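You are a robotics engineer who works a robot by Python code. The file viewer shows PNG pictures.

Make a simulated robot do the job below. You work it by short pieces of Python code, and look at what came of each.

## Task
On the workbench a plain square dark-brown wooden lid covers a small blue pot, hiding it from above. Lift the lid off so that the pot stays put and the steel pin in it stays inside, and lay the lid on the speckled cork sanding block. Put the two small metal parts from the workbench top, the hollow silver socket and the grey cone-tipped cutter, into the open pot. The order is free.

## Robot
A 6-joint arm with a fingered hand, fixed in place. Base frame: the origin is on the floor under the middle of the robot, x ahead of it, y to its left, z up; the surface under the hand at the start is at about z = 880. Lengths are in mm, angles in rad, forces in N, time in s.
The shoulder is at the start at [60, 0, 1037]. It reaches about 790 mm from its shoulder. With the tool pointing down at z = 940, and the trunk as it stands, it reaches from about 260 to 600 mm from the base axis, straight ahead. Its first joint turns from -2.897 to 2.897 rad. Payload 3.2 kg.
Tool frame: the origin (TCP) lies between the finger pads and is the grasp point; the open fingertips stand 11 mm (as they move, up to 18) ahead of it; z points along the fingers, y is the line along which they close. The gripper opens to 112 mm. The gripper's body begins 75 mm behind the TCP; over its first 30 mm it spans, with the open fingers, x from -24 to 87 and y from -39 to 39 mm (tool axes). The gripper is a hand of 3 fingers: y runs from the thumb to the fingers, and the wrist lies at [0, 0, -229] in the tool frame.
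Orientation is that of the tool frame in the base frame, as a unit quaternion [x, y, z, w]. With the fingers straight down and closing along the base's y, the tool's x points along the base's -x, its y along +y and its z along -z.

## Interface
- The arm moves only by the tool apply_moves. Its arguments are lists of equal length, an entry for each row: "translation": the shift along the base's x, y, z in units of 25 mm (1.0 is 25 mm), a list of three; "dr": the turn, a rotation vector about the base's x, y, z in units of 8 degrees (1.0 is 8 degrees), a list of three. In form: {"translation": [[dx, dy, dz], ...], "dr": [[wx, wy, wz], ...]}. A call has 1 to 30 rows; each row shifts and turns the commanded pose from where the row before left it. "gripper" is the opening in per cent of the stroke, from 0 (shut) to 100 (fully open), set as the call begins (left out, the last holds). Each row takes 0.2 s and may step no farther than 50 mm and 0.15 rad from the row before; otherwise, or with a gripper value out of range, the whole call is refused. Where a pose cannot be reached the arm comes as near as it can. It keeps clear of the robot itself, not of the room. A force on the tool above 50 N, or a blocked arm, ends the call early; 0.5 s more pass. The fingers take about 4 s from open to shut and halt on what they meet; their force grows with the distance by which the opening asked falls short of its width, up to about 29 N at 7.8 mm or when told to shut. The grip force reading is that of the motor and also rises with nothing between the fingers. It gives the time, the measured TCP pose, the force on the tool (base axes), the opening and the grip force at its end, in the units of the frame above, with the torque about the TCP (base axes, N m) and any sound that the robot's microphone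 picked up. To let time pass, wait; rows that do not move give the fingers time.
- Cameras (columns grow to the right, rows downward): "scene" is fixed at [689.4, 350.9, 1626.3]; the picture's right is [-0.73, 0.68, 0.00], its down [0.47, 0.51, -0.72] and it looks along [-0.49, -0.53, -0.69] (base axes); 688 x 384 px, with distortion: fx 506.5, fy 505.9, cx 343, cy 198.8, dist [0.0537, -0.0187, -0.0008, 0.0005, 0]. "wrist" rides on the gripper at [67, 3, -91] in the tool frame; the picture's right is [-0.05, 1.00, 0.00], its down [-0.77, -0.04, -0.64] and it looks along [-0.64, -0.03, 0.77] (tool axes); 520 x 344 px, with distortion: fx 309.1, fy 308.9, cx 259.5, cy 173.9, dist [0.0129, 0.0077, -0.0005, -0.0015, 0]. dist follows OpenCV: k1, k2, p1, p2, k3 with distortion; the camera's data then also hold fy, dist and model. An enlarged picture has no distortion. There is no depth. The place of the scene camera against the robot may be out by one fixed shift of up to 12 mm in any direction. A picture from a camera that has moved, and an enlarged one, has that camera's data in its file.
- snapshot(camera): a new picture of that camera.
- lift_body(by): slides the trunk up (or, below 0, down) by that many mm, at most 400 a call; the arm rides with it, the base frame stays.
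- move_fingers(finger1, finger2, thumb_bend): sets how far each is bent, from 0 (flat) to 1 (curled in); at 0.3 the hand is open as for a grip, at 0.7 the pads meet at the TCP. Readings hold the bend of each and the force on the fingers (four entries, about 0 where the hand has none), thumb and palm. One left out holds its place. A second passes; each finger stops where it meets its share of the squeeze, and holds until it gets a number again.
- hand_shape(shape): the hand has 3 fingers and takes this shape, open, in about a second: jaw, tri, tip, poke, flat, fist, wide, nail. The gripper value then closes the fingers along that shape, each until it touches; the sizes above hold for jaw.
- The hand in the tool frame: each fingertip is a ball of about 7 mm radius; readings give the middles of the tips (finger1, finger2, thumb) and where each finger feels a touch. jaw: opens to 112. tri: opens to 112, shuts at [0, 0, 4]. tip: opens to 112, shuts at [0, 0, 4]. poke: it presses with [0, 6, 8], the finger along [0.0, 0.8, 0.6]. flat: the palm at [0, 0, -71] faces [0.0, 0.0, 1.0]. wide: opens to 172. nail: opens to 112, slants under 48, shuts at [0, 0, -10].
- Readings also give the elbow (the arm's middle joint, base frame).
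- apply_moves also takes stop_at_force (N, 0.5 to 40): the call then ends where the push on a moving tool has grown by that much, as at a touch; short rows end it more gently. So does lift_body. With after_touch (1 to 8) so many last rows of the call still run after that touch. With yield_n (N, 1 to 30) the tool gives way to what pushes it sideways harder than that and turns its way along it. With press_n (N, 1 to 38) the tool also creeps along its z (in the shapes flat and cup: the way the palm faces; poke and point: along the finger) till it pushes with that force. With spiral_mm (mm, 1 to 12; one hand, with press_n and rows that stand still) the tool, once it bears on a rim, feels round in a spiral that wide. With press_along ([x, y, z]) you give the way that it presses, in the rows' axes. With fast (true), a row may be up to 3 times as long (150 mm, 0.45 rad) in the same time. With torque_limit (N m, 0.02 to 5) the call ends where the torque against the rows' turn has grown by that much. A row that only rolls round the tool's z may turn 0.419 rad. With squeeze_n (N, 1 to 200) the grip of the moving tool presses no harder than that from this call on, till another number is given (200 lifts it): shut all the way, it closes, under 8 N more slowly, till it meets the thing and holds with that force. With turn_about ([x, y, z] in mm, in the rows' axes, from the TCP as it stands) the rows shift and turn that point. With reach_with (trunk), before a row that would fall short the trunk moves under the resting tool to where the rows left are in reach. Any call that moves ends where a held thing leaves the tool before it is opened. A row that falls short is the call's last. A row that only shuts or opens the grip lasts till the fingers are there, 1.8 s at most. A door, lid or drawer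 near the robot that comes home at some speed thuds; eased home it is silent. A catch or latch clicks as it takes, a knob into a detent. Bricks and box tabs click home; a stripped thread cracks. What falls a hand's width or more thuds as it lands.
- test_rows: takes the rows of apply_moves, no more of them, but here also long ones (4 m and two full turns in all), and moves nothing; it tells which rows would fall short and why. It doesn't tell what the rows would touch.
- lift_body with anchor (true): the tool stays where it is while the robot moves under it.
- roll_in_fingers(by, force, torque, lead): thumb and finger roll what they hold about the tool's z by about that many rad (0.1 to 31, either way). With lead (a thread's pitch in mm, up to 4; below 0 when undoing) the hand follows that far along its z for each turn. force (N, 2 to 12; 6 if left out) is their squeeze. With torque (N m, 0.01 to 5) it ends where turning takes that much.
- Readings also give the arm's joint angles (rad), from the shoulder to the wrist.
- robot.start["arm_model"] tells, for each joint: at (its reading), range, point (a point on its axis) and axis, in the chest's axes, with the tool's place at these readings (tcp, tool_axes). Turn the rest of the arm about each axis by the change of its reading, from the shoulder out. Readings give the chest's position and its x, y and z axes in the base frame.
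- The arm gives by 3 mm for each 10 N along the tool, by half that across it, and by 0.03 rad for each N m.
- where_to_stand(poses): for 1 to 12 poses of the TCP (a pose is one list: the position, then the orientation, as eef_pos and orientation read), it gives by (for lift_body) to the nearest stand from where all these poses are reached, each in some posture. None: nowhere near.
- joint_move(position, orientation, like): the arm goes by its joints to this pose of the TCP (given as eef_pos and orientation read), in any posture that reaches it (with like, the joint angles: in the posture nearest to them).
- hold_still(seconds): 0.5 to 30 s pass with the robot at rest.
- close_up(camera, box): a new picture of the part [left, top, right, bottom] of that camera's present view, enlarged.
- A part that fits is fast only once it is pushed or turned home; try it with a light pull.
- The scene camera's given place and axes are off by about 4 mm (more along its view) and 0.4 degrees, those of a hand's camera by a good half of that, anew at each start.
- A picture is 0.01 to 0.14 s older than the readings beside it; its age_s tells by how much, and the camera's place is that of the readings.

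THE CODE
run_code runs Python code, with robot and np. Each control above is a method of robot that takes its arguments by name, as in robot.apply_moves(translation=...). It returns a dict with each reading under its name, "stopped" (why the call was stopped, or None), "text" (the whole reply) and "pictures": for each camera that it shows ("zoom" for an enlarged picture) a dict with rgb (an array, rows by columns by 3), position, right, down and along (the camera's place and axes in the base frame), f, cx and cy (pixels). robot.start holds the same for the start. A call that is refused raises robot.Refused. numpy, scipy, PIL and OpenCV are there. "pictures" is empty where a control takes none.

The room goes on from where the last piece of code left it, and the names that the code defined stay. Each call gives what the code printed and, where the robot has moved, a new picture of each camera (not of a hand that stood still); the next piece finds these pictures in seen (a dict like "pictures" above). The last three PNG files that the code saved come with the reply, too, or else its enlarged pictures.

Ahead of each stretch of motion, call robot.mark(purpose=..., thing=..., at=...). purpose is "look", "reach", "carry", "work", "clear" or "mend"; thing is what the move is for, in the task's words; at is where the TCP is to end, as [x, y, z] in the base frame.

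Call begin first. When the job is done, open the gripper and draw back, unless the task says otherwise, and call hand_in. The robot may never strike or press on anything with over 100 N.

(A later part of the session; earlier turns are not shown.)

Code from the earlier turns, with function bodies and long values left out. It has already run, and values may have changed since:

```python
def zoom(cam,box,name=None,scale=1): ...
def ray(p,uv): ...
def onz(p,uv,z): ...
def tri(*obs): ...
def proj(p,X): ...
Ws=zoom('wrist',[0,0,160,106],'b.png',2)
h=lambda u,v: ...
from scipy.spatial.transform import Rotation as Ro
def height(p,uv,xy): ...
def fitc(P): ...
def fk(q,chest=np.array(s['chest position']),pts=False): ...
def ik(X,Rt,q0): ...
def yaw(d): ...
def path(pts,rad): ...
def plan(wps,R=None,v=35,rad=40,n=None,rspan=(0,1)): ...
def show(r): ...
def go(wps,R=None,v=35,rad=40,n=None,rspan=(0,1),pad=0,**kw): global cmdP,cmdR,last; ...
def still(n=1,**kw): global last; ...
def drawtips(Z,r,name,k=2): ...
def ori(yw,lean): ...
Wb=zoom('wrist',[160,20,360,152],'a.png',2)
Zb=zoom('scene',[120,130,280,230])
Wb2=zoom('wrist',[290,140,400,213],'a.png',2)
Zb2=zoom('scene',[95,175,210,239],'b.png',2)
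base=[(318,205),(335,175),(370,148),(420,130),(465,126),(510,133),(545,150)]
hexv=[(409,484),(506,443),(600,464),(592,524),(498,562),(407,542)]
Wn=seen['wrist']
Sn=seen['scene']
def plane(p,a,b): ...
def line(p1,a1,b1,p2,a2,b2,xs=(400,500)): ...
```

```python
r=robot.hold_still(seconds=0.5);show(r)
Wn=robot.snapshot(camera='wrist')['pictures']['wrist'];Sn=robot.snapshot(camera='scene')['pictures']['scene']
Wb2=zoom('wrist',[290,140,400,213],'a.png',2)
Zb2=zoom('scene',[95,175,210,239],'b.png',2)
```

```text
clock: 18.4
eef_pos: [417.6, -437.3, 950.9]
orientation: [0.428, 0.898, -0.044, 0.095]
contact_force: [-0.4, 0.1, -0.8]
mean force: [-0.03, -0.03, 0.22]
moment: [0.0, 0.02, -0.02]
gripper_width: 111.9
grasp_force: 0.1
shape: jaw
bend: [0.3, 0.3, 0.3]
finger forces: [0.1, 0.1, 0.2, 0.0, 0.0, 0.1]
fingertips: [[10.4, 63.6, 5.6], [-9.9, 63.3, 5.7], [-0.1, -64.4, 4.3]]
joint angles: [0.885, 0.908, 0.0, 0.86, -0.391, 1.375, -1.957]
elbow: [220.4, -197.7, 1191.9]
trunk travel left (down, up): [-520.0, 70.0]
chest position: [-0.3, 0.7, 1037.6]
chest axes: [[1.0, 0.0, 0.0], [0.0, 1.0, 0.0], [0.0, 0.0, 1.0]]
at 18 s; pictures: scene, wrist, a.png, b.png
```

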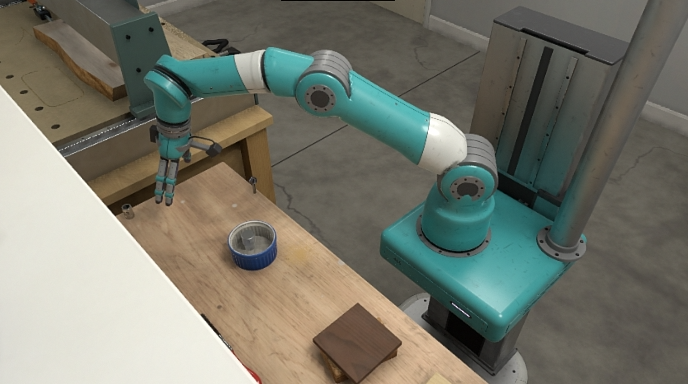

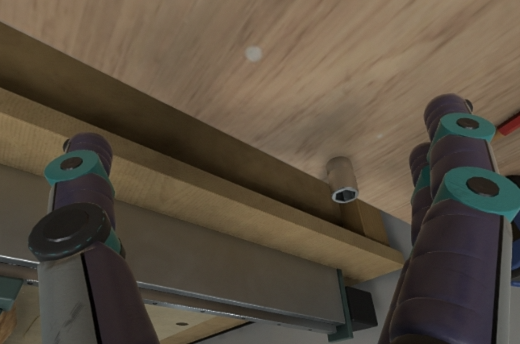

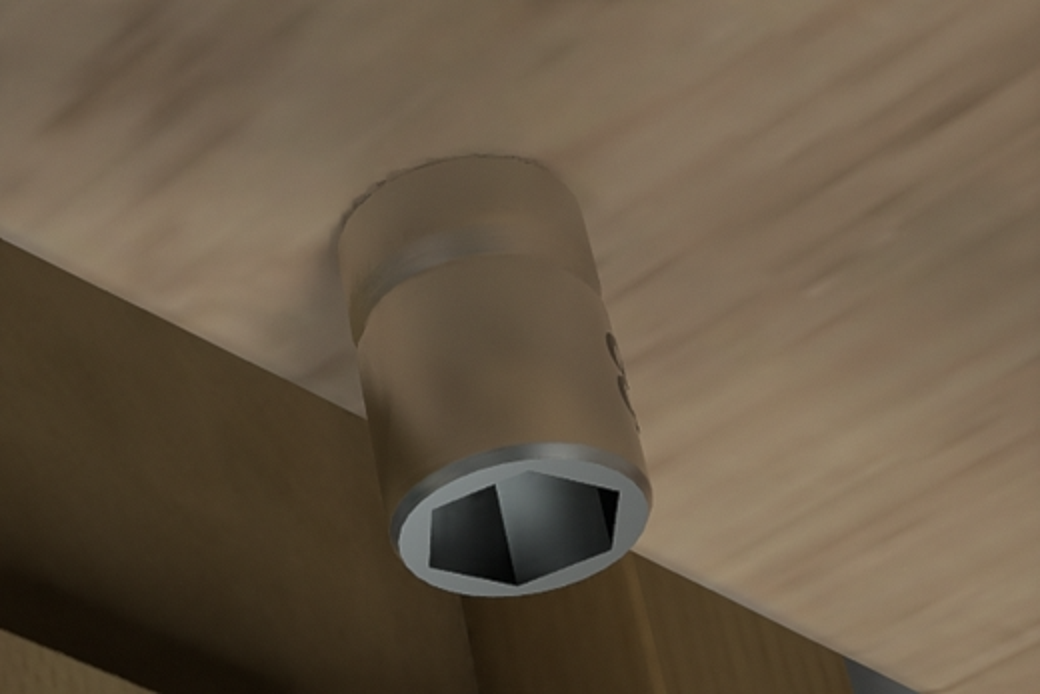

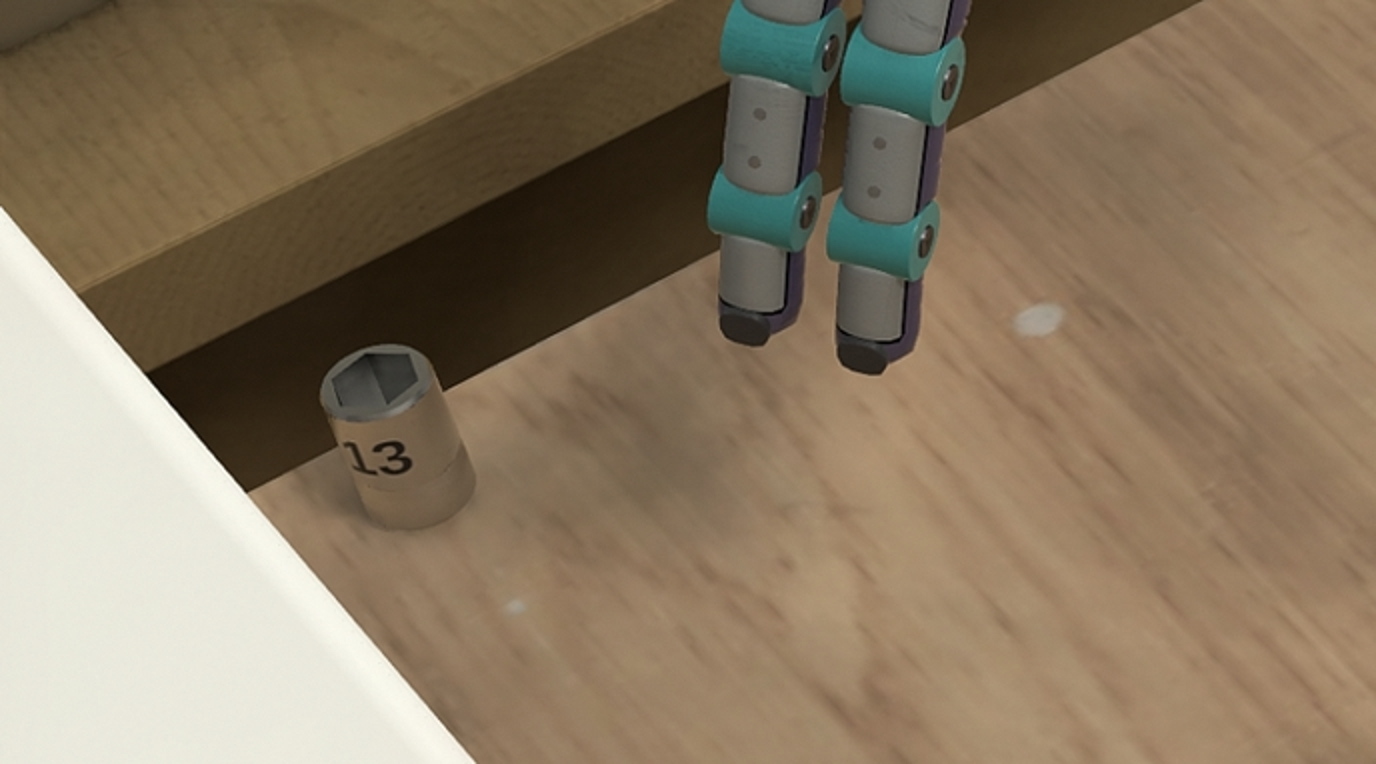

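```python
print('top',tri((Wb2,h(523,527)),(Zb2,h(375,380))),onz(Wb2,h(523,527),906),onz(Zb2,h(375,380),906))
for z in (860,880,900,920): print(z,onz(Wn,(0,110),z),onz(Wn,(400,263),z),onz(Zb,h(0,500),z))
with np.printoptions(precision=2):
  for ln in (28,31,34,37,40):
    for X in ([517,-475,903],[500,-457,935],[512,-470,935]):
        q,c_=ik(np.array(X),ori(-46,ln),np.array([.9,.8,0,1.2,-.3,1.1,-2]));print(ln,X,q,round(c_,2),[np.round(a).tolist() for a in fk(q,pts=True)[3:6]])
print(robot.where_to_stand(poses=[[517,-475,903]+ori(-46,ln).as_quat().tolist() for ln in (31,)])['text'])
```

```text
top (array([ 514.8, -472.6,  910. ]), [1.7, 1.7]) [ 518.1 -473.9  906. ] [ 513.7 -479.8  906. ]
860 [ 310.2 -581.   860. ] [ 762.1 -580.5  860. ] [ 513.5 -591.8  860. ]
880 [ 316.9 -555.4  880. ] [ 714.3 -555.   880. ] [ 518.1 -567.2  880. ]
900 [ 323.7 -529.7  900. ] [ 666.4 -529.4  900. ] [ 522.7 -542.6  900. ]
920 [ 330.5 -504.1  920. ] [ 618.5 -503.8  920. ] [ 527.3 -517.9  920. ]
28 [517, -475, 903] [ 0.81  1.22  0.    0.5  -0.3   1.1  -1.87] 0.0 [[260.0, -208.0, 1108.0], [321.0, -271.0, 1130.0], [442.0, -398.0, 1105.0]]
28 [500, -457, 935] [ 0.81  0.99  0.    0.83 -0.25  0.96 -1.83] 0.0 [[244.0, -191.0, 1170.0], [306.0, -256.0, 1182.0], [425.0, -380.0, 1137.0]]
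28 [512, -470, 935] [ 0.81  1.13  0.    0.55 -0.31  1.14 -1.88] 0.0 [[255.0, -203.0, 1133.0], [315.0, -265.0, 1157.0], [437.0, -393.0, 1137.0]]
31 [517, -475, 903] [ 0.81  1.12  0.    0.72 -0.23  0.89 -1.81] 0.0 [[254.0, -202.0, 1135.0], [317.0, -267.0, 1146.0], [435.0, -390.0, 1099.0]]
31 [500, -457, 935] [ 0.81  0.94  0.    0.96 -0.21  0.81 -1.79] 0.0 [[239.0, -186.0, 1184.0], [302.0, -251.0, 1189.0], [418.0, -372.0, 1131.0]]
31 [512, -470, 935] [ 0.81  1.05 -0.    0.75 -0.25  0.94 -1.82] 0.0 [[249.0, -196.0, 1157.0], [310.0, -260.0, 1171.0], [430.0, -385.0, 1131.0]]
34 [517, -475, 903] [ 0.81  1.07 -0.    0.86 -0.18  0.73 -1.76] 0.0 [[250.0, -198.0, 1151.0], [313.0, -263.0, 1154.0], [428.0, -383.0, 1093.0]]
34 [500, -457, 935] [ 0.81  0.9  -0.    1.06 -0.17  0.67 -1.75] 0.0 [[235.0, -182.0, 1194.0], [298.0, -247.0, 1193.0], [411.0, -365.0, 1125.0]]
34 [512, -470, 935] [ 0.81  0.99  0.    0.89 -0.2   0.78 -1.78] 0.0 [[244.0, -191.0, 1172.0], [306.0, -256.0, 1179.0], [423.0, -378.0, 1125.0]]
37 [517, -475, 903] [ 0.81  1.02 -0.    0.97 -0.14  0.58 -1.72] 0.0 [[247.0, -194.0, 1162.0], [309.0, -259.0, 1159.0], [421.0, -376.0, 1086.0]]
37 [500, -457, 935] [ 0.81  0.87 -0.    1.16 -0.13  0.54 -1.71] 0.0 [[232.0, -178.0, 1202.0], [294.0, -243.0, 1196.0], [404.0, -358.0, 1118.0]]
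37 [512, -470, 935] [ 0.81  0.95 -0.    1.   -0.16  0.63 -1.74] 0.0 [[240.0, -187.0, 1183.0], [302.0, -252.0, 1183.0], [416.0, -371.0, 1118.0]]
40 [517, -475, 903] [ 0.81  0.99  0.    1.07 -0.11  0.45 -1.69] 0.0 [[244.0, -191.0, 1171.0], [306.0, -256.0, 1162.0], [415.0, -369.0, 1078.0]]
40 [500, -457, 935] [ 0.81  0.85 -0.    1.24 -0.1   0.42 -1.68] 0.0 [[229.0, -175.0, 1209.0], [291.0, -240.0, 1197.0], [398.0, -351.0, 1110.0]]
40 [512, -470, 935] [ 0.81  0.92 -0.    1.1  -0.12  0.5  -1.71] 0.0 [[236.0, -183.0, 1191.0], [299.0, -248.0, 1186.0], [410.0, -364.0, 1110.0]]
by: None
at 18 s; pictures: scene, wrist
```

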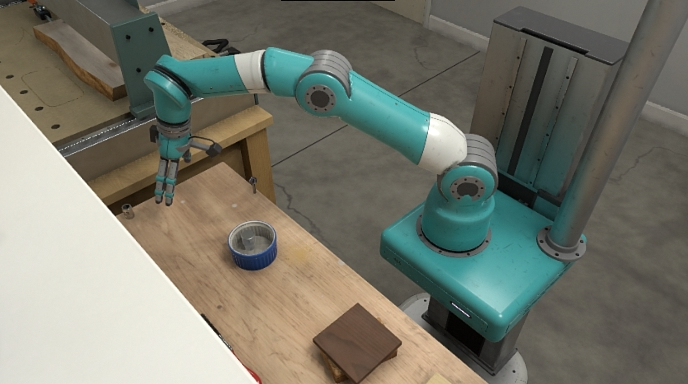

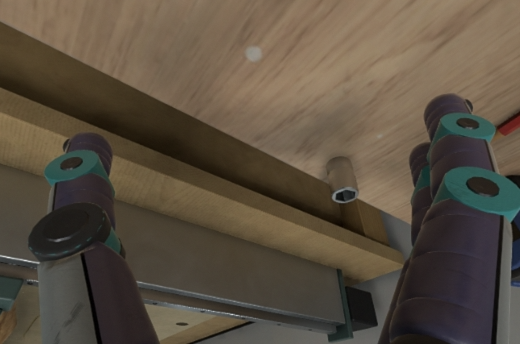

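```python
for ln in (28,31,34,37,40,45):
    X,R,T,D=plan([[500,-457,938],[516,-474,903]],ori(-46,ln),v=25,rad=20,rspan=(0,.6))
    print(ln,robot.test_rows(translation=T,dr=D)['text'].split('\n')[0], robot.where_to_stand(poses=[[516,-474,903]+ori(-46,ln).as_quat().tolist()])['text'])
_=zoom('wrist',[400,90,520,300],'a.png',2)
```

```text
28 every row is in reach by: None
31 every row is in reach by: None
34 every row is in reach by: 0.0
37 every row is in reach by: 0.0
40 every row is in reach by: 0.0
45 every row is in reach by: 0.0
at 18 s; pictures: scene, wrist, a.png
```

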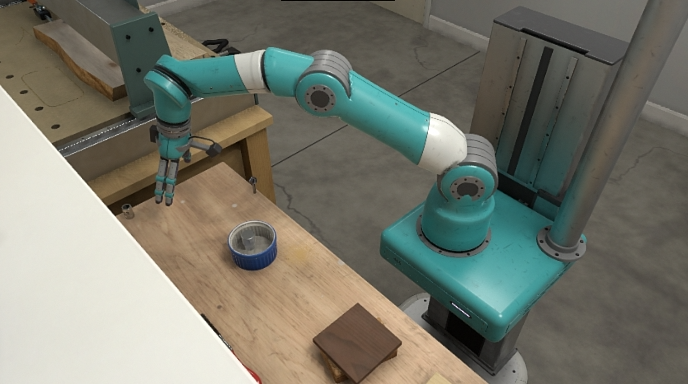

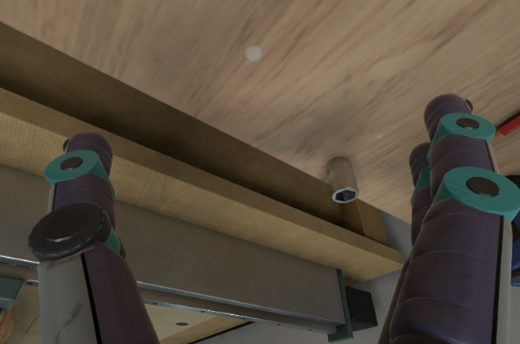

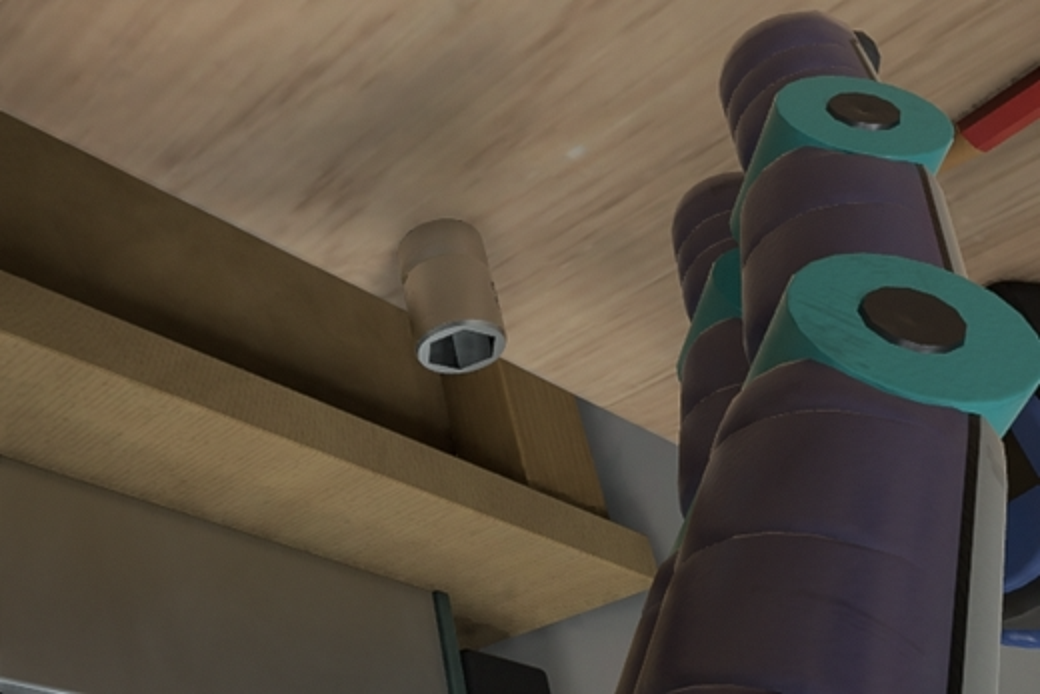

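```python
robot.mark(purpose='reach',thing='hollow silver socket',at=[514,-472,902])
r=go([[501,-458,932]],ori(-46,31),n=10,gripper=38)
Wc2=zoom('wrist',[160,60,360,192],'a.png',2)
Zc2=zoom('scene',[95,160,210,224]);drawtips(Zc2,r,'b.png')
```

```text
clock: 20.7
eef_pos: [501.6, -458.2, 933.0]
orientation: [0.377, 0.887, -0.105, 0.245]
contact_force: [0.4, 0.5, -0.3]
moment: [0.0, 0.03, 0.01]
gripper_width: 42.4
grasp_force: 0.1
shape: jaw
bend: [0.55, 0.55, 0.55]
finger forces: [0.0, 0.0, 0.0, 0.0, 0.0, 0.1]
fingertips: [[9.4, 28.2, 4.6], [-9.6, 27.5, 4.6], [0.8, -28.3, 2.5]]
joint angles: [0.801, 0.949, 0.0, 0.949, -0.22, 0.817, -1.778]
elbow: [240.9, -187.4, 1182.2]
joints allow a turn about the tool's z of: [4.712, -1.222]
trunk travel left (down, up): [-520.0, 70.0]
chest position: [-0.3, 0.8, 1037.6]
chest axes: [[1.0, 0.0, 0.0], [0.0, 1.0, -0.0001], [0.0, 0.0001, 1.0]]
at 21 s; pictures: scene, wrist, a.png, b.png
```

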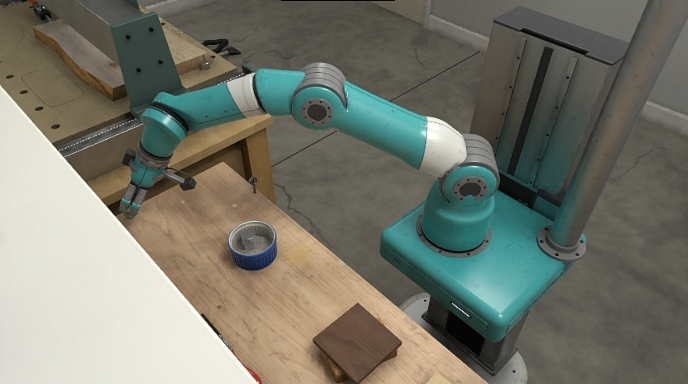

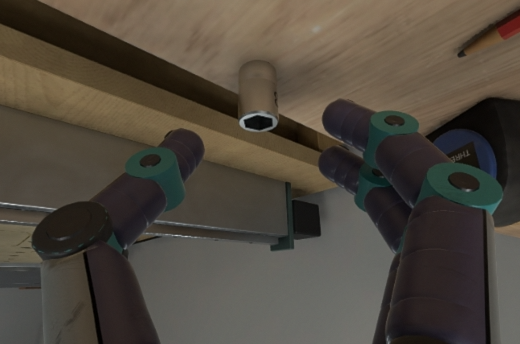

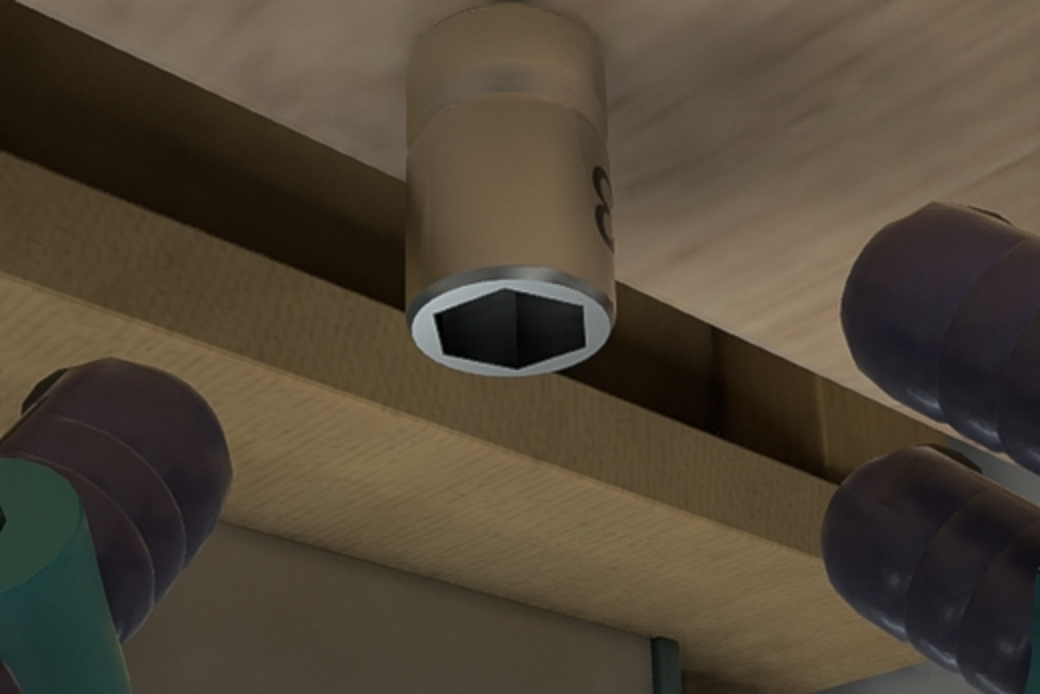

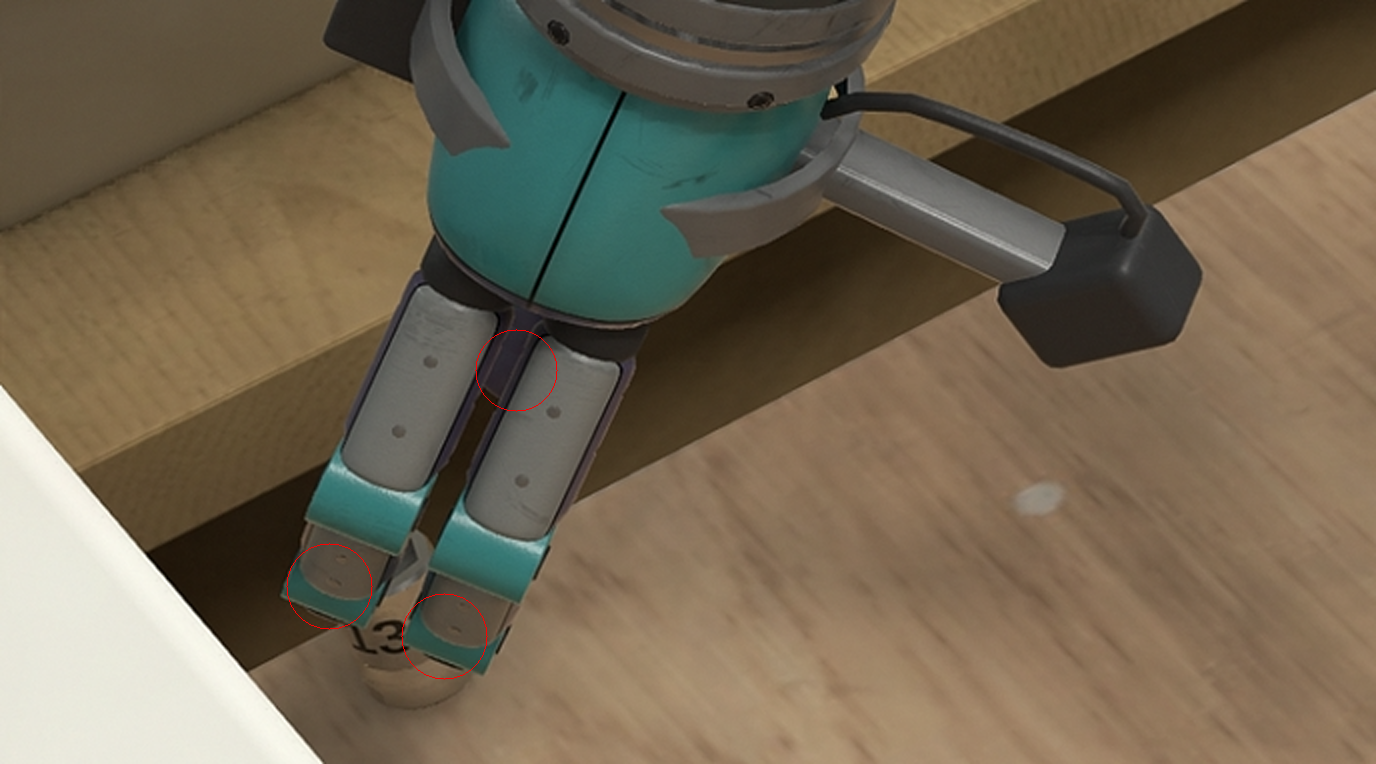

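```python
hexv=[(435,308),(505,288),(583,305),(586,348),(519,370),(441,352)]
hc=np.mean(hexv,0)
print(tri((Wc2,h(*hc)),(Wb2,h(523,527))),tri((Wc2,h(*hc)),(Zb2,h(375,380))))
Rn=Ro.from_quat(r['orientation']);Pn=np.array(r['eef_pos'])
for zt in (904,906,908,910):
    H=np.array([onz(Wc2,h(*a),zt) for a in hexv]);print(zt,H.mean(0),np.linalg.norm(H-H.mean(0),axis=1).mean()*np.sqrt(3),Rn.inv().apply(H.mean(0)-Pn))
W3=seen['wrist']
print('smalldot',tri((W3,(316,29.5)),(Wn,(379,136))))
def ontoolx(p,uv,x,r):
    Rn=Ro.from_quat(r['orientation']);Pn=np.array(r['eef_pos'])
    o,d=ray(p,uv);o=Rn.inv().apply(o-Pn);d=Rn.inv().apply(d);return o+d*(x-o[0])/d[0]
print('thumb',ontoolx(W3,(185,148),0,r),ontoolx(W3,(150,161),9,r),ontoolx(W3,(71,223),11,r))
print('f1',ontoolx(W3,(343,119),10,r),ontoolx(W3,(394,120),18,r),ontoolx(W3,(462,181),19,r))
print('f2',ontoolx(W3,(337,164),-10,r),ontoolx(W3,(377,173),-2,r))
```

```text
(array([ 513. , -470.4,  910.1]), [0.1, 0.1]) (array([ 514.9, -473.5,  909.6]), [1.4, 1.4])
904 [ 520.7 -478.8  904. ] 13.669948770390048 [-9.2 -0.5 39.3]
906 [ 518.3 -476.1  906. ] 13.296962446504958 [-7.1 -0.4 35.7]
908 [ 515.8 -473.5  908. ] 12.923976122619814 [-5.1 -0.3 32.2]
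910 [ 513.4 -470.8  910. ] 12.550989798734708 [-3.  -0.2 28.6]
smalldot (array([ 514.4, -436.5,  882.2]), [0.4, 0.4])
thumb [  0.  -28.2   6.5] [  9.  -33.8 -13.4] [ 11.  -45.1 -40.5]
f1 [10.  30.8  6.4] [18.  41.8 -9.2] [ 19.   46.9 -38.7]
f2 [-10.   30.9   6. ] [ -2.   40.5 -10. ]
at 21 s; pictures: none, as the robot has not moved
```

```python
r=go([[512.4,-471.8,902.2]],n=5,gripper=32)
W4=r['pictures']['wrist'] if 'wrist' in r['pictures'] else robot.snapshot(camera='wrist')['pictures']['wrist']
Wd=zoom('wrist',[160,90,360,222]);drawtips(Wd,r,'a.png')
print(proj(Wd,[515,-472.6,908.5])*2)
```

```text
clock: 22.0
eef_pos: [511.8, -471.2, 902.9]
orientation: [0.377, 0.887, -0.105, 0.245]
contact_force: [-0.6, 0.0, 0.4]
moment: [0.0, 0.03, 0.02]
gripper_width: 34.9
grasp_force: 0.0
shape: jaw
bend: [0.57, 0.57, 0.57]
finger forces: [0.1, 0.0, 0.0, 0.1, 0.1, 0.0]
fingertips: [[10.2, 24.5, 5.4], [-9.2, 24.1, 5.1], [0.1, -26.8, 4.2]]
joint angles: [0.806, 1.079, 0.0, 0.803, -0.222, 0.84, -1.791]
elbow: [251.2, -200.8, 1148.2]
joints allow a turn about the tool's z of: [4.712, -1.222]
trunk travel left (down, up): [-520.0, 70.0]
chest position: [-0.4, 0.7, 1037.6]
chest axes: [[1.0, 0.0, 0.0001], [0.0, 1.0, 0.0001], [-0.0001, -0.0001, 1.0]]
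[552.5 426.3]
at 22 s; pictures: scene, wrist, a.png
```

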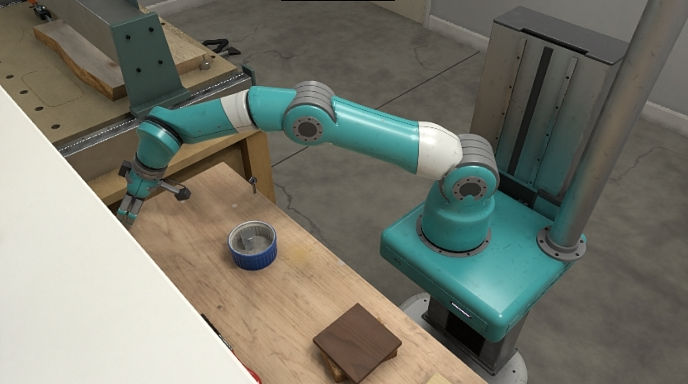

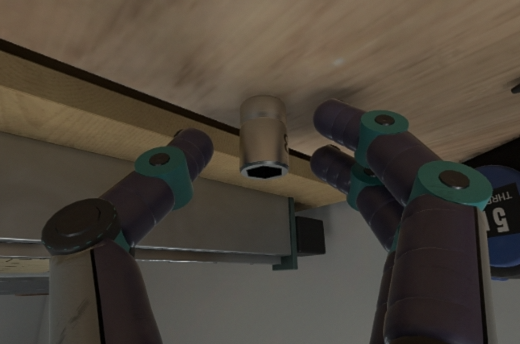

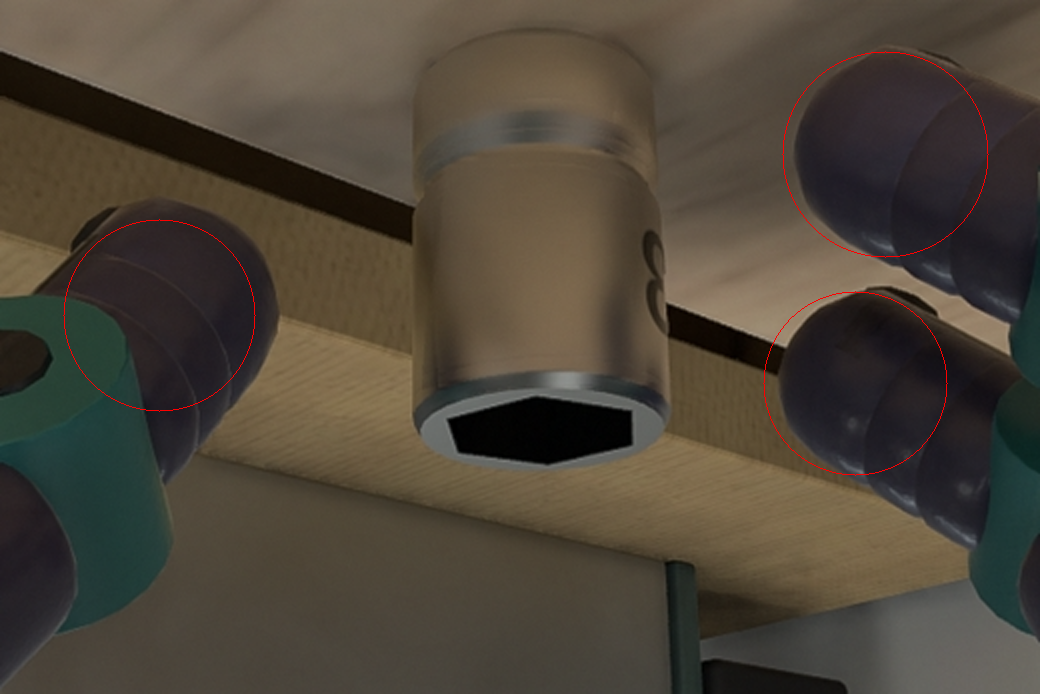

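```python
St=tri((Wd,h(542,430)),(Wc2,h(*hc)),(Wb2,h(523,527)));print(St)
r=still(1,gripper=0,squeeze_n=8)
We=zoom('wrist',[160,90,360,222]);drawtips(We,r,'a.png')
```

```text
(array([ 512.7, -470.5,  910.1]), [0.6, 0.4, 0.2])
clock: 23.9
eef_pos: [512.6, -471.1, 901.7]
orientation: [0.377, 0.887, -0.105, 0.245]
contact_force: [-0.3, 0.0, -1.2]
mean force: [0.04, 0.17, 0.15]
moment: [-0.02, 0.0, 0.0]
gripper_width: 8.0
grasp_force: 5.6
shape: jaw
bend: [0.71, 0.66, 0.65]
finger forces: [1.3, 4.4, 0.1, 0.0, 5.1, 0.0]
fingertips: [[9.2, 3.3, 3.3], [-9.9, 12.0, 4.7], [0.3, -14.3, 3.2]]
touch: [[6.2, 0.7, 4.8], [-8.7, 8.6, 5.1], [-0.4, -8.3, 3.6]]
joint angles: [0.806, 1.079, 0.0, 0.806, -0.22, 0.834, -1.789]
elbow: [251.2, -200.8, 1148.2]
joints allow a turn about the tool's z of: [4.712, -1.222]
trunk travel left (down, up): [-520.0, 70.0]
chest position: [-0.3, 0.7, 1037.6]
chest axes: [[1.0, 0.0, 0.0], [0.0, 1.0, 0.0], [0.0, 0.0, 1.0]]
at 24 s; pictures: scene, wrist, a.png
```

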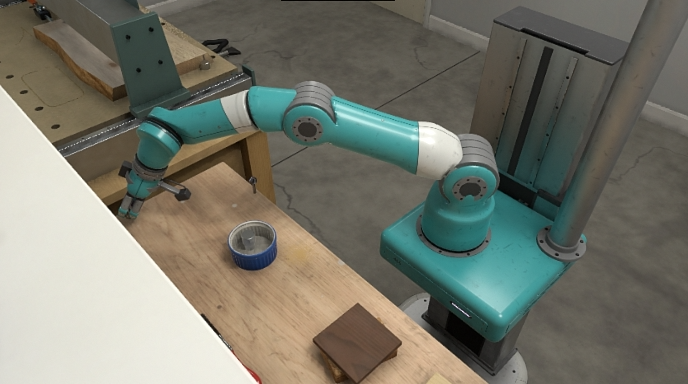

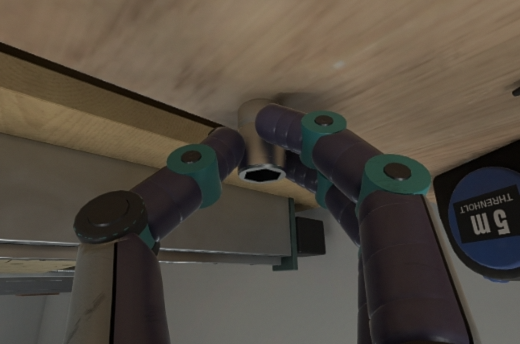

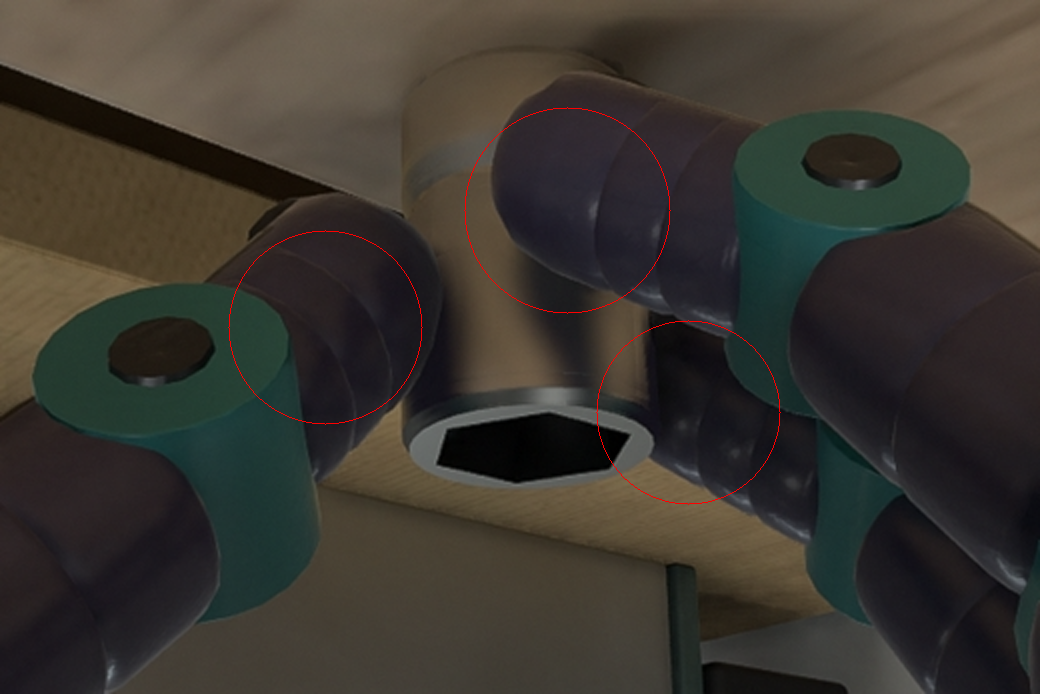

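```python
def chain(x,pts,rads,n=8):
    out=[]
    for (a,b,ra,rb) in zip(pts[:-1],pts[1:],rads[:-1],rads[1:]):
        for t in np.linspace(0,1,n): out.append([x,a[0]+t*(b[0]-a[0]),a[1]+t*(b[1]-a[1]),ra+t*(rb-ra)])
    return out
def hand(y1,y2,yt):
    o=[]
    for x,y in ((10,y1),(-10,y2)):
        o+=chain(x,[(y,4.5),(y+14,-8.5),(46-(28-y)*.42,-36)],[7,9,10])
    o+=chain(0,[(yt,3.5),(yt-9,-12),(-46+(28+yt)*.45,-39)],[7,9.5,11])
    return np.array(o)
W5=seen['wrist']
print(ontoolx(W5,(190,156),9,r),ontoolx(W5,(108,209),11,r),ontoolx(W5,(324,121),18,r),ontoolx(W5,(396,170),19,r))
def sd_cyl(P,c,rad,top):
    a=np.linalg.norm(P[:,:2]-c,axis=1)-rad;b=P[:,2]-top
    return np.hypot(np.maximum(a,0),np.maximum(b,0))+np.minimum(np.maximum(a,b),0)
def sd_wall(P):
    a=np.abs(np.linalg.norm(P[:,:2],axis=1)-41.5)-3;b=P[:,2]-927
    return np.hypot(np.maximum(a,0),np.maximum(b,0))+np.minimum(np.maximum(a,b),0)
PIN=np.array([0,-14.5])
Hm=np.r_[hand(3.3,12,-14.3),hand(18,18,-19.5)]
top_t=np.array([-7.4,0,-.6]);bot_t=np.array([6,0,21.7])
res=[]
for yw in range(-120,31,15):
  for ln in (15,23,31):
    R=ori(yw,ln);Hw=R.apply(Hm[:,:3]-bot_t);Sw=R.apply(np.linspace(top_t,bot_t,5)-bot_t)
    best=None
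    for x in range(-24,25,3):
      for y in range(0,25,3):
        S=Sw[:,:2]+[x,y]
        if np.linalg.norm(S,axis=1).max()>38-9-5 or np.linalg.norm(S-PIN,axis=1).min()<12.3+9+5: continue
        for z in range(925,886,-1):
            P=Hw+[x,y,z]
            if min((sd_wall(P)-Hm[:,3]).min(),(sd_cyl(P,PIN,12.3,921)-Hm[:,3]).min())<3: break
        if best is None or z<best[0]: best=(z+1,x,y)
    res.append((best,yw,ln))
for a in res:print(a)
```

```text
[  9.  -22.5 -10.5] [ 11.  -39.  -35.2] [18.  20.2 -7.3] [ 19.   33.  -33.4]
((916, 0, 18), -120, 15)
((916, 0, 15), -120, 23)
((917, -3, 15), -120, 31)
((917, -3, 21), -105, 15)
((916, -6, 15), -105, 23)
((917, -6, 12), -105, 31)
((917, -9, 18), -90, 15)
((917, -9, 15), -90, 23)
((918, -9, 12), -90, 31)
((918, -12, 18), -75, 15)
((918, -15, 12), -75, 23)
((918, -12, 9), -75, 31)
((919, -18, 15), -60, 15)
((919, -15, 12), -60, 23)
((919, -18, 6), -60, 31)
((921, 18, 6), -45, 15)
((922, -15, 12), -45, 23)
((921, -18, 6), -45, 31)
((919, 12, 9), -30, 15)
((921, 18, 6), -30, 23)
((922, 21, 3), -30, 31)
((918, 12, 9), -15, 15)
((919, 18, 6), -15, 23)
((919, 21, 3), -15, 31)
((916, 12, 9), 0, 15)
((916, 18, 6), 0, 23)
((916, 21, 3), 0, 31)
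((916, 12, 9), 15, 15)
((914, 18, 6), 15, 23)
((914, 21, 6), 15, 31)
((915, 12, 9), 30, 15)
((912, 15, 9), 30, 23)
((912, 21, 9), 30, 31)
at 24 s; pictures: none, as the robot has not moved
```

```python
def hand(y1,y2,yt):
    o=[]
    for x,y in ((10,y1),(-10,y2)):
        o+=chain(x,[(y,4.5),(y+15-.1*y,-9),(45-(28-y)*.5,-36)],[7,8.5,10])
    o+=chain(0,[(yt,3.5),(yt-9,-12),(-46+(28+yt)*.45,-38)],[7,9,11])
    return np.array(o)
Hm=np.r_[hand(3.3,12,-14.3),hand(17,17,-18)]
for yw in (-105,-90,-75,-60,-15,0,15,25):
  for ln in (10,16,22):
    R=ori(yw,ln);Hw=R.apply(Hm[:,:3]-bot_t);Sw=R.apply(np.linspace(top_t,bot_t,5)-bot_t)
    best=None
    for x in range(-24,25,2):
      for y in range(0,25,2):
        S=Sw[:,:2]+[x,y]
        if np.linalg.norm(S,axis=1).max()>38-9-4 or np.linalg.norm(S-PIN,axis=1).min()<12.3+9+4: continue
        for z in range(925,886,-1):
            P=Hw+[x,y,z]
            if min((sd_wall(P)-Hm[:,3]).min(),(sd_cyl(P,PIN,12.3,921)-Hm[:,3]).min())<2: break
        if best is None or z+1<best[0]: best=(z+1,x,y)
    q,c_=ik(np.array([387,-222,935]),R,np.array([.6,.5,0,1.7,-.3,1.1,-2]))
    print(best,yw,ln,np.round(q,2).tolist())
```

```text
(912, -2, 20) -105 10 [0.5, 0.44, 0.0, 1.78, -0.5, 1.04, -0.38]
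(913, -4, 18) -105 16 [0.44, 0.43, 0.0, 1.81, -0.63, 1.02, -0.22]
(913, -6, 14) -105 22 [0.38, 0.44, -0.0, 1.84, -0.78, 1.03, -0.07]
(914, -8, 20) -90 10 [0.51, 0.41, 0.0, 1.83, -0.46, 0.97, -0.63]
(914, -10, 16) -90 16 [0.45, 0.39, 0.0, 1.89, -0.6, 0.9, -0.44]
(913, -8, 14) -90 22 [0.4, 0.38, 0.0, 1.94, -0.76, 0.86, -0.24]
(914, -12, 18) -75 10 [0.53, 0.39, 0.0, 1.87, -0.41, 0.9, -0.91]
(914, -12, 16) -75 16 [0.48, 0.35, 0.0, 1.95, -0.54, 0.79, -0.7]
(915, -14, 12) -75 22 [0.43, 0.32, -0.0, 2.03, -0.71, 0.7, -0.46]
(917, -20, 14) -60 10 [0.55, 0.37, -0.0, 1.9, -0.35, 0.85, -1.21]
(916, -18, 12) -60 16 [0.52, 0.32, -0.0, 2.0, -0.43, 0.69, -1.03]
(916, -18, 10) -60 22 [0.48, 0.28, 0.0, 2.09, -0.59, 0.55, -0.77]
(915, 8, 10) -15 10 [0.63, 0.36, 0.0, 1.91, -0.12, 0.83, -2.23]
(915, 12, 8) -15 16 [0.66, 0.31, -0.0, 2.01, 0.03, 0.66, -2.29]
(914, 18, 4) -15 22 [0.69, 0.27, -0.0, 2.11, 0.25, 0.5, -2.44]
(915, 2, 12) 0 10 [0.66, 0.38, 0.0, 1.88, -0.07, 0.87, -2.57]
(914, 8, 10) 0 16 [0.7, 0.34, 0.0, 1.97, 0.11, 0.74, -2.69]
(913, 16, 6) 0 22 [0.74, 0.31, -0.0, 2.06, 0.35, 0.63, -2.89]
(915, -2, 12) 15 10 [0.68, 0.4, 0.0, 1.85, -0.05, 0.94, -2.89]
(913, 8, 10) 15 16 [0.73, 0.37, -0.0, 1.92, 0.13, 0.85, -3.04]
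(911, 12, 8) 15 22 [0.79, 0.35, 0.0, 1.98, 0.34, 0.79, -3.23]
(915, -2, 12) 25 10 [0.69, 0.42, -0.0, 1.82, -0.05, 0.98, -3.09]
(912, 8, 10) 25 16 [0.75, 0.4, 0.0, 1.87, 0.12, 0.93, -3.25]
(909, 12, 8) 25 22 [0.8, 0.39, 0.0, 1.92, 0.29, 0.9, -3.42]
at 24 s; pictures: none, as the robot has not moved
```

```python
POT=np.array([387.5,-221.5])
Rp=ori(-65,18)
tgt=np.r_[POT+[-15,13],917]-Rp.apply(bot_t);print(tgt)
wps=[[497,-455,975],[tgt[0],tgt[1]-15,985],tgt+[0,0,24]]
X,R,T,D=plan(wps,Rp,v=26,rad=40,rspan=(.3,.95))
t=robot.test_rows(translation=T,dr=D)['text'];print(len(T),t)
assert t.startswith('every')
robot.mark(purpose='carry',thing='hollow silver socket',at=np.round(tgt).tolist())
r=go(wps,Rp,v=26,rad=40,rspan=(.3,.95))
Wf=zoom('wrist',[100,0,420,212],'a.png',2)
Zf=zoom('scene',[190,195,320,275]);drawtips(Zf,r,'b.png')
```

```text
[ 372.1 -207.6  939.5]
21 every row is in reach
fingertips at the last pose, as now bent (base frame): [[372.0, -198.0, 958.0], [388.0, -212.0, 962.0], [360.0, -214.0, 961.0]]
clock: 28.5
eef_pos: [373.1, -206.9, 962.6]
orientation: [0.532, 0.833, -0.083, 0.131]
contact_force: [0.2, -0.7, -0.4]
moment: [0.04, -0.03, -0.03]
gripper_width: 7.3
grasp_force: 8.1
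shape: jaw
bend: [0.71, 0.66, 0.66]
finger forces: [1.4, 6.9, 0.0, 0.1, 7.3, 0.0]
fingertips: [[9.8, 5.0, 4.3], [-9.9, 12.0, 4.7], [0.7, -12.8, 2.8]]
touch: [[5.3, 2.4, 6.1], [-8.7, 8.3, 5.1], [-0.5, -8.4, 3.9]]
joint angles: [0.471, 0.202, 0.0, 2.051, -0.51, 0.77, -0.883]
elbow: [141.1, -40.4, 1315.1]
joints allow a turn about the tool's z of: [3.84, -2.094]
trunk travel left (down, up): [-520.0, 70.0]
chest position: [-0.3, 0.8, 1037.6]
chest axes: [[1.0, 0.0, 0.0], [0.0, 1.0, 0.0], [0.0, 0.0, 1.0]]
at 29 s; pictures: scene, wrist, a.png, b.png
```

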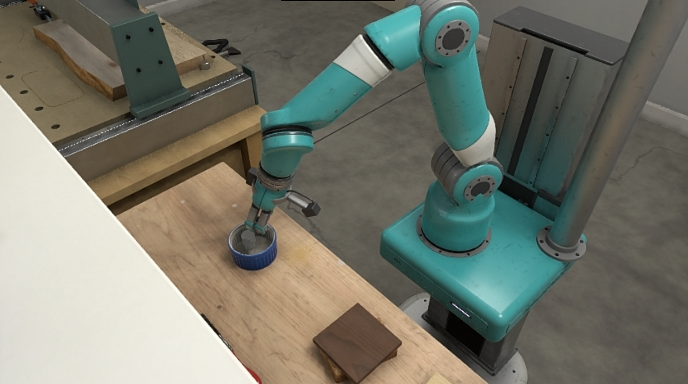

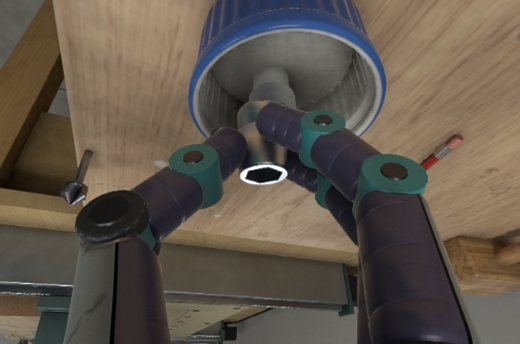

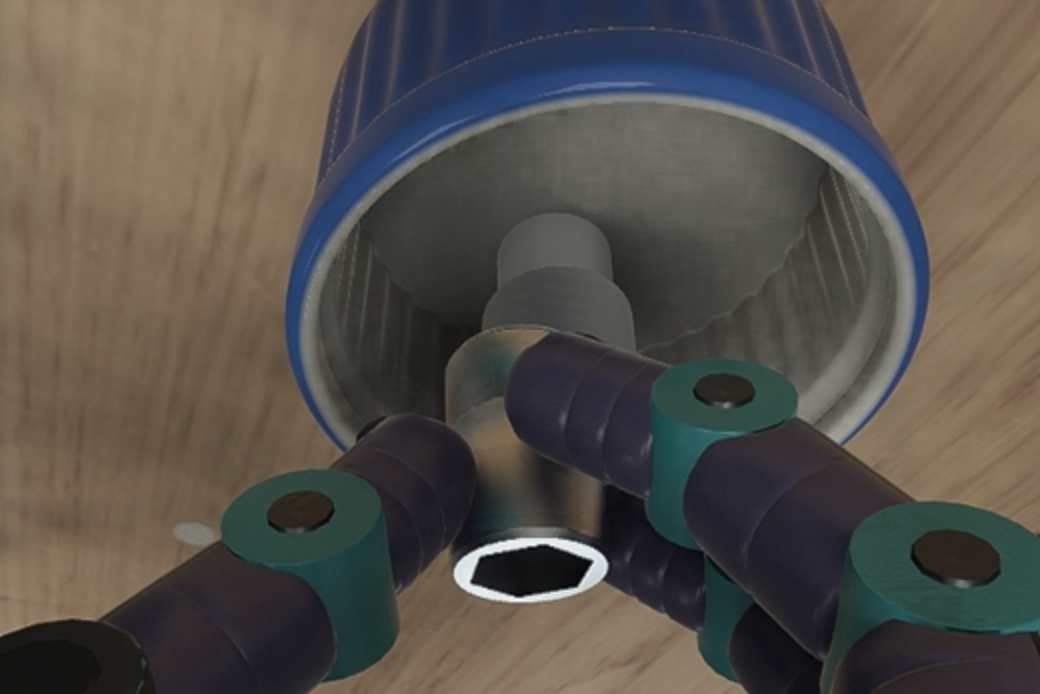

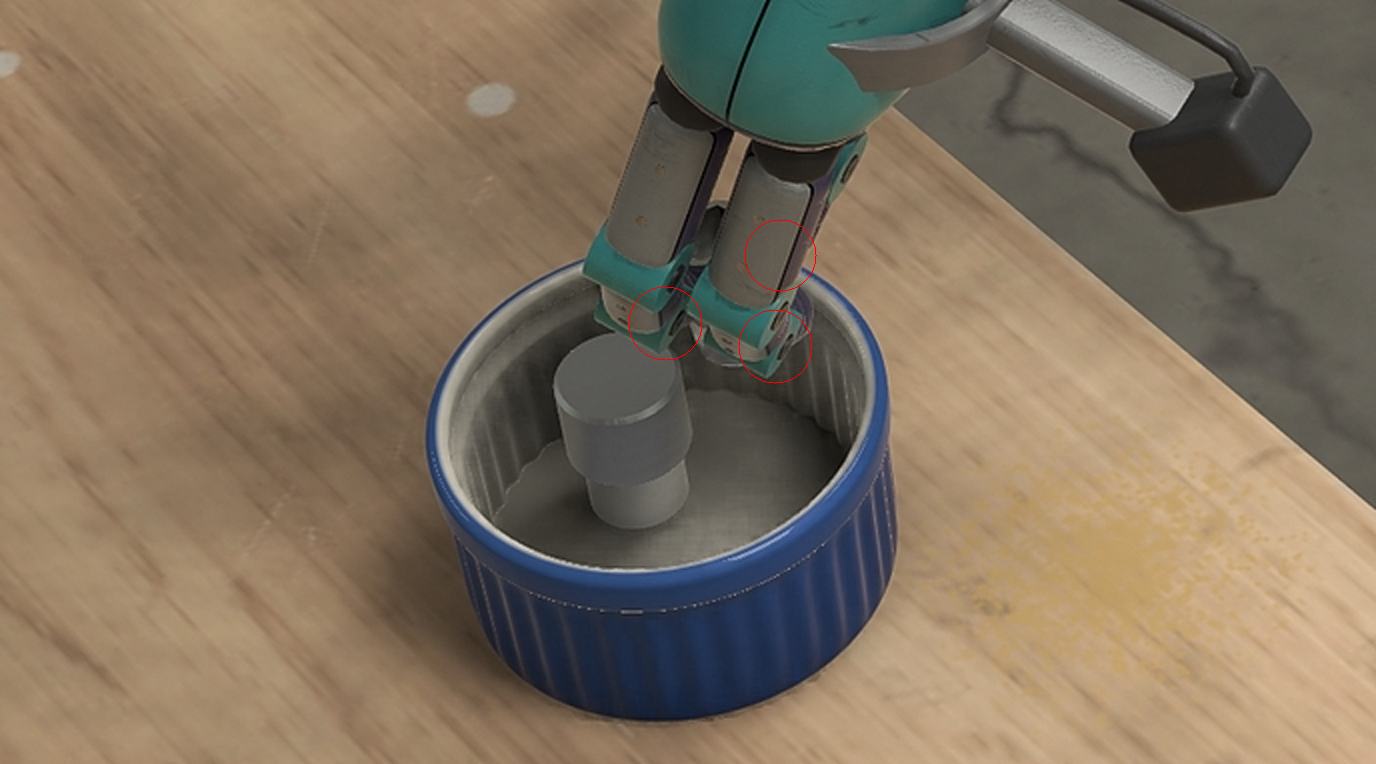

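```python
rimw=[(330,425),(305,370),(299,320),(318,255),(370,190),(450,132),(540,101),(620,92),(700,98),(790,127),(860,178),(905,245),(917,310),(898,375),(860,422)]
for z in (925,927,929): print(z,fitc(np.array([onz(Wf,h(*a),z)[:2] for a in rimw])))
print('pin',fitc(np.array([onz(Wf,h(*a),887)[:2] for a in [(498,258),(508,232),(530,217),(557,212),(585,219),(605,237),(611,258)]])))
Wg=zoom('wrist',[20,135,140,215],'a.png',2)
print(onz(Wf,h(195,533),880))
```

```text
925 (array([ 390.9, -218.8]), np.float64(44.2182718614866))
927 (array([ 389.9, -217. ]), np.float64(43.38080459138802))
929 (array([ 388.8, -215.1]), np.float64(42.54333732129163))
pin (array([ 390.2, -231.6]), np.float64(10.093033766118475))
[ 342.4 -353.1  880. ]
at 29 s; pictures: a.png
```

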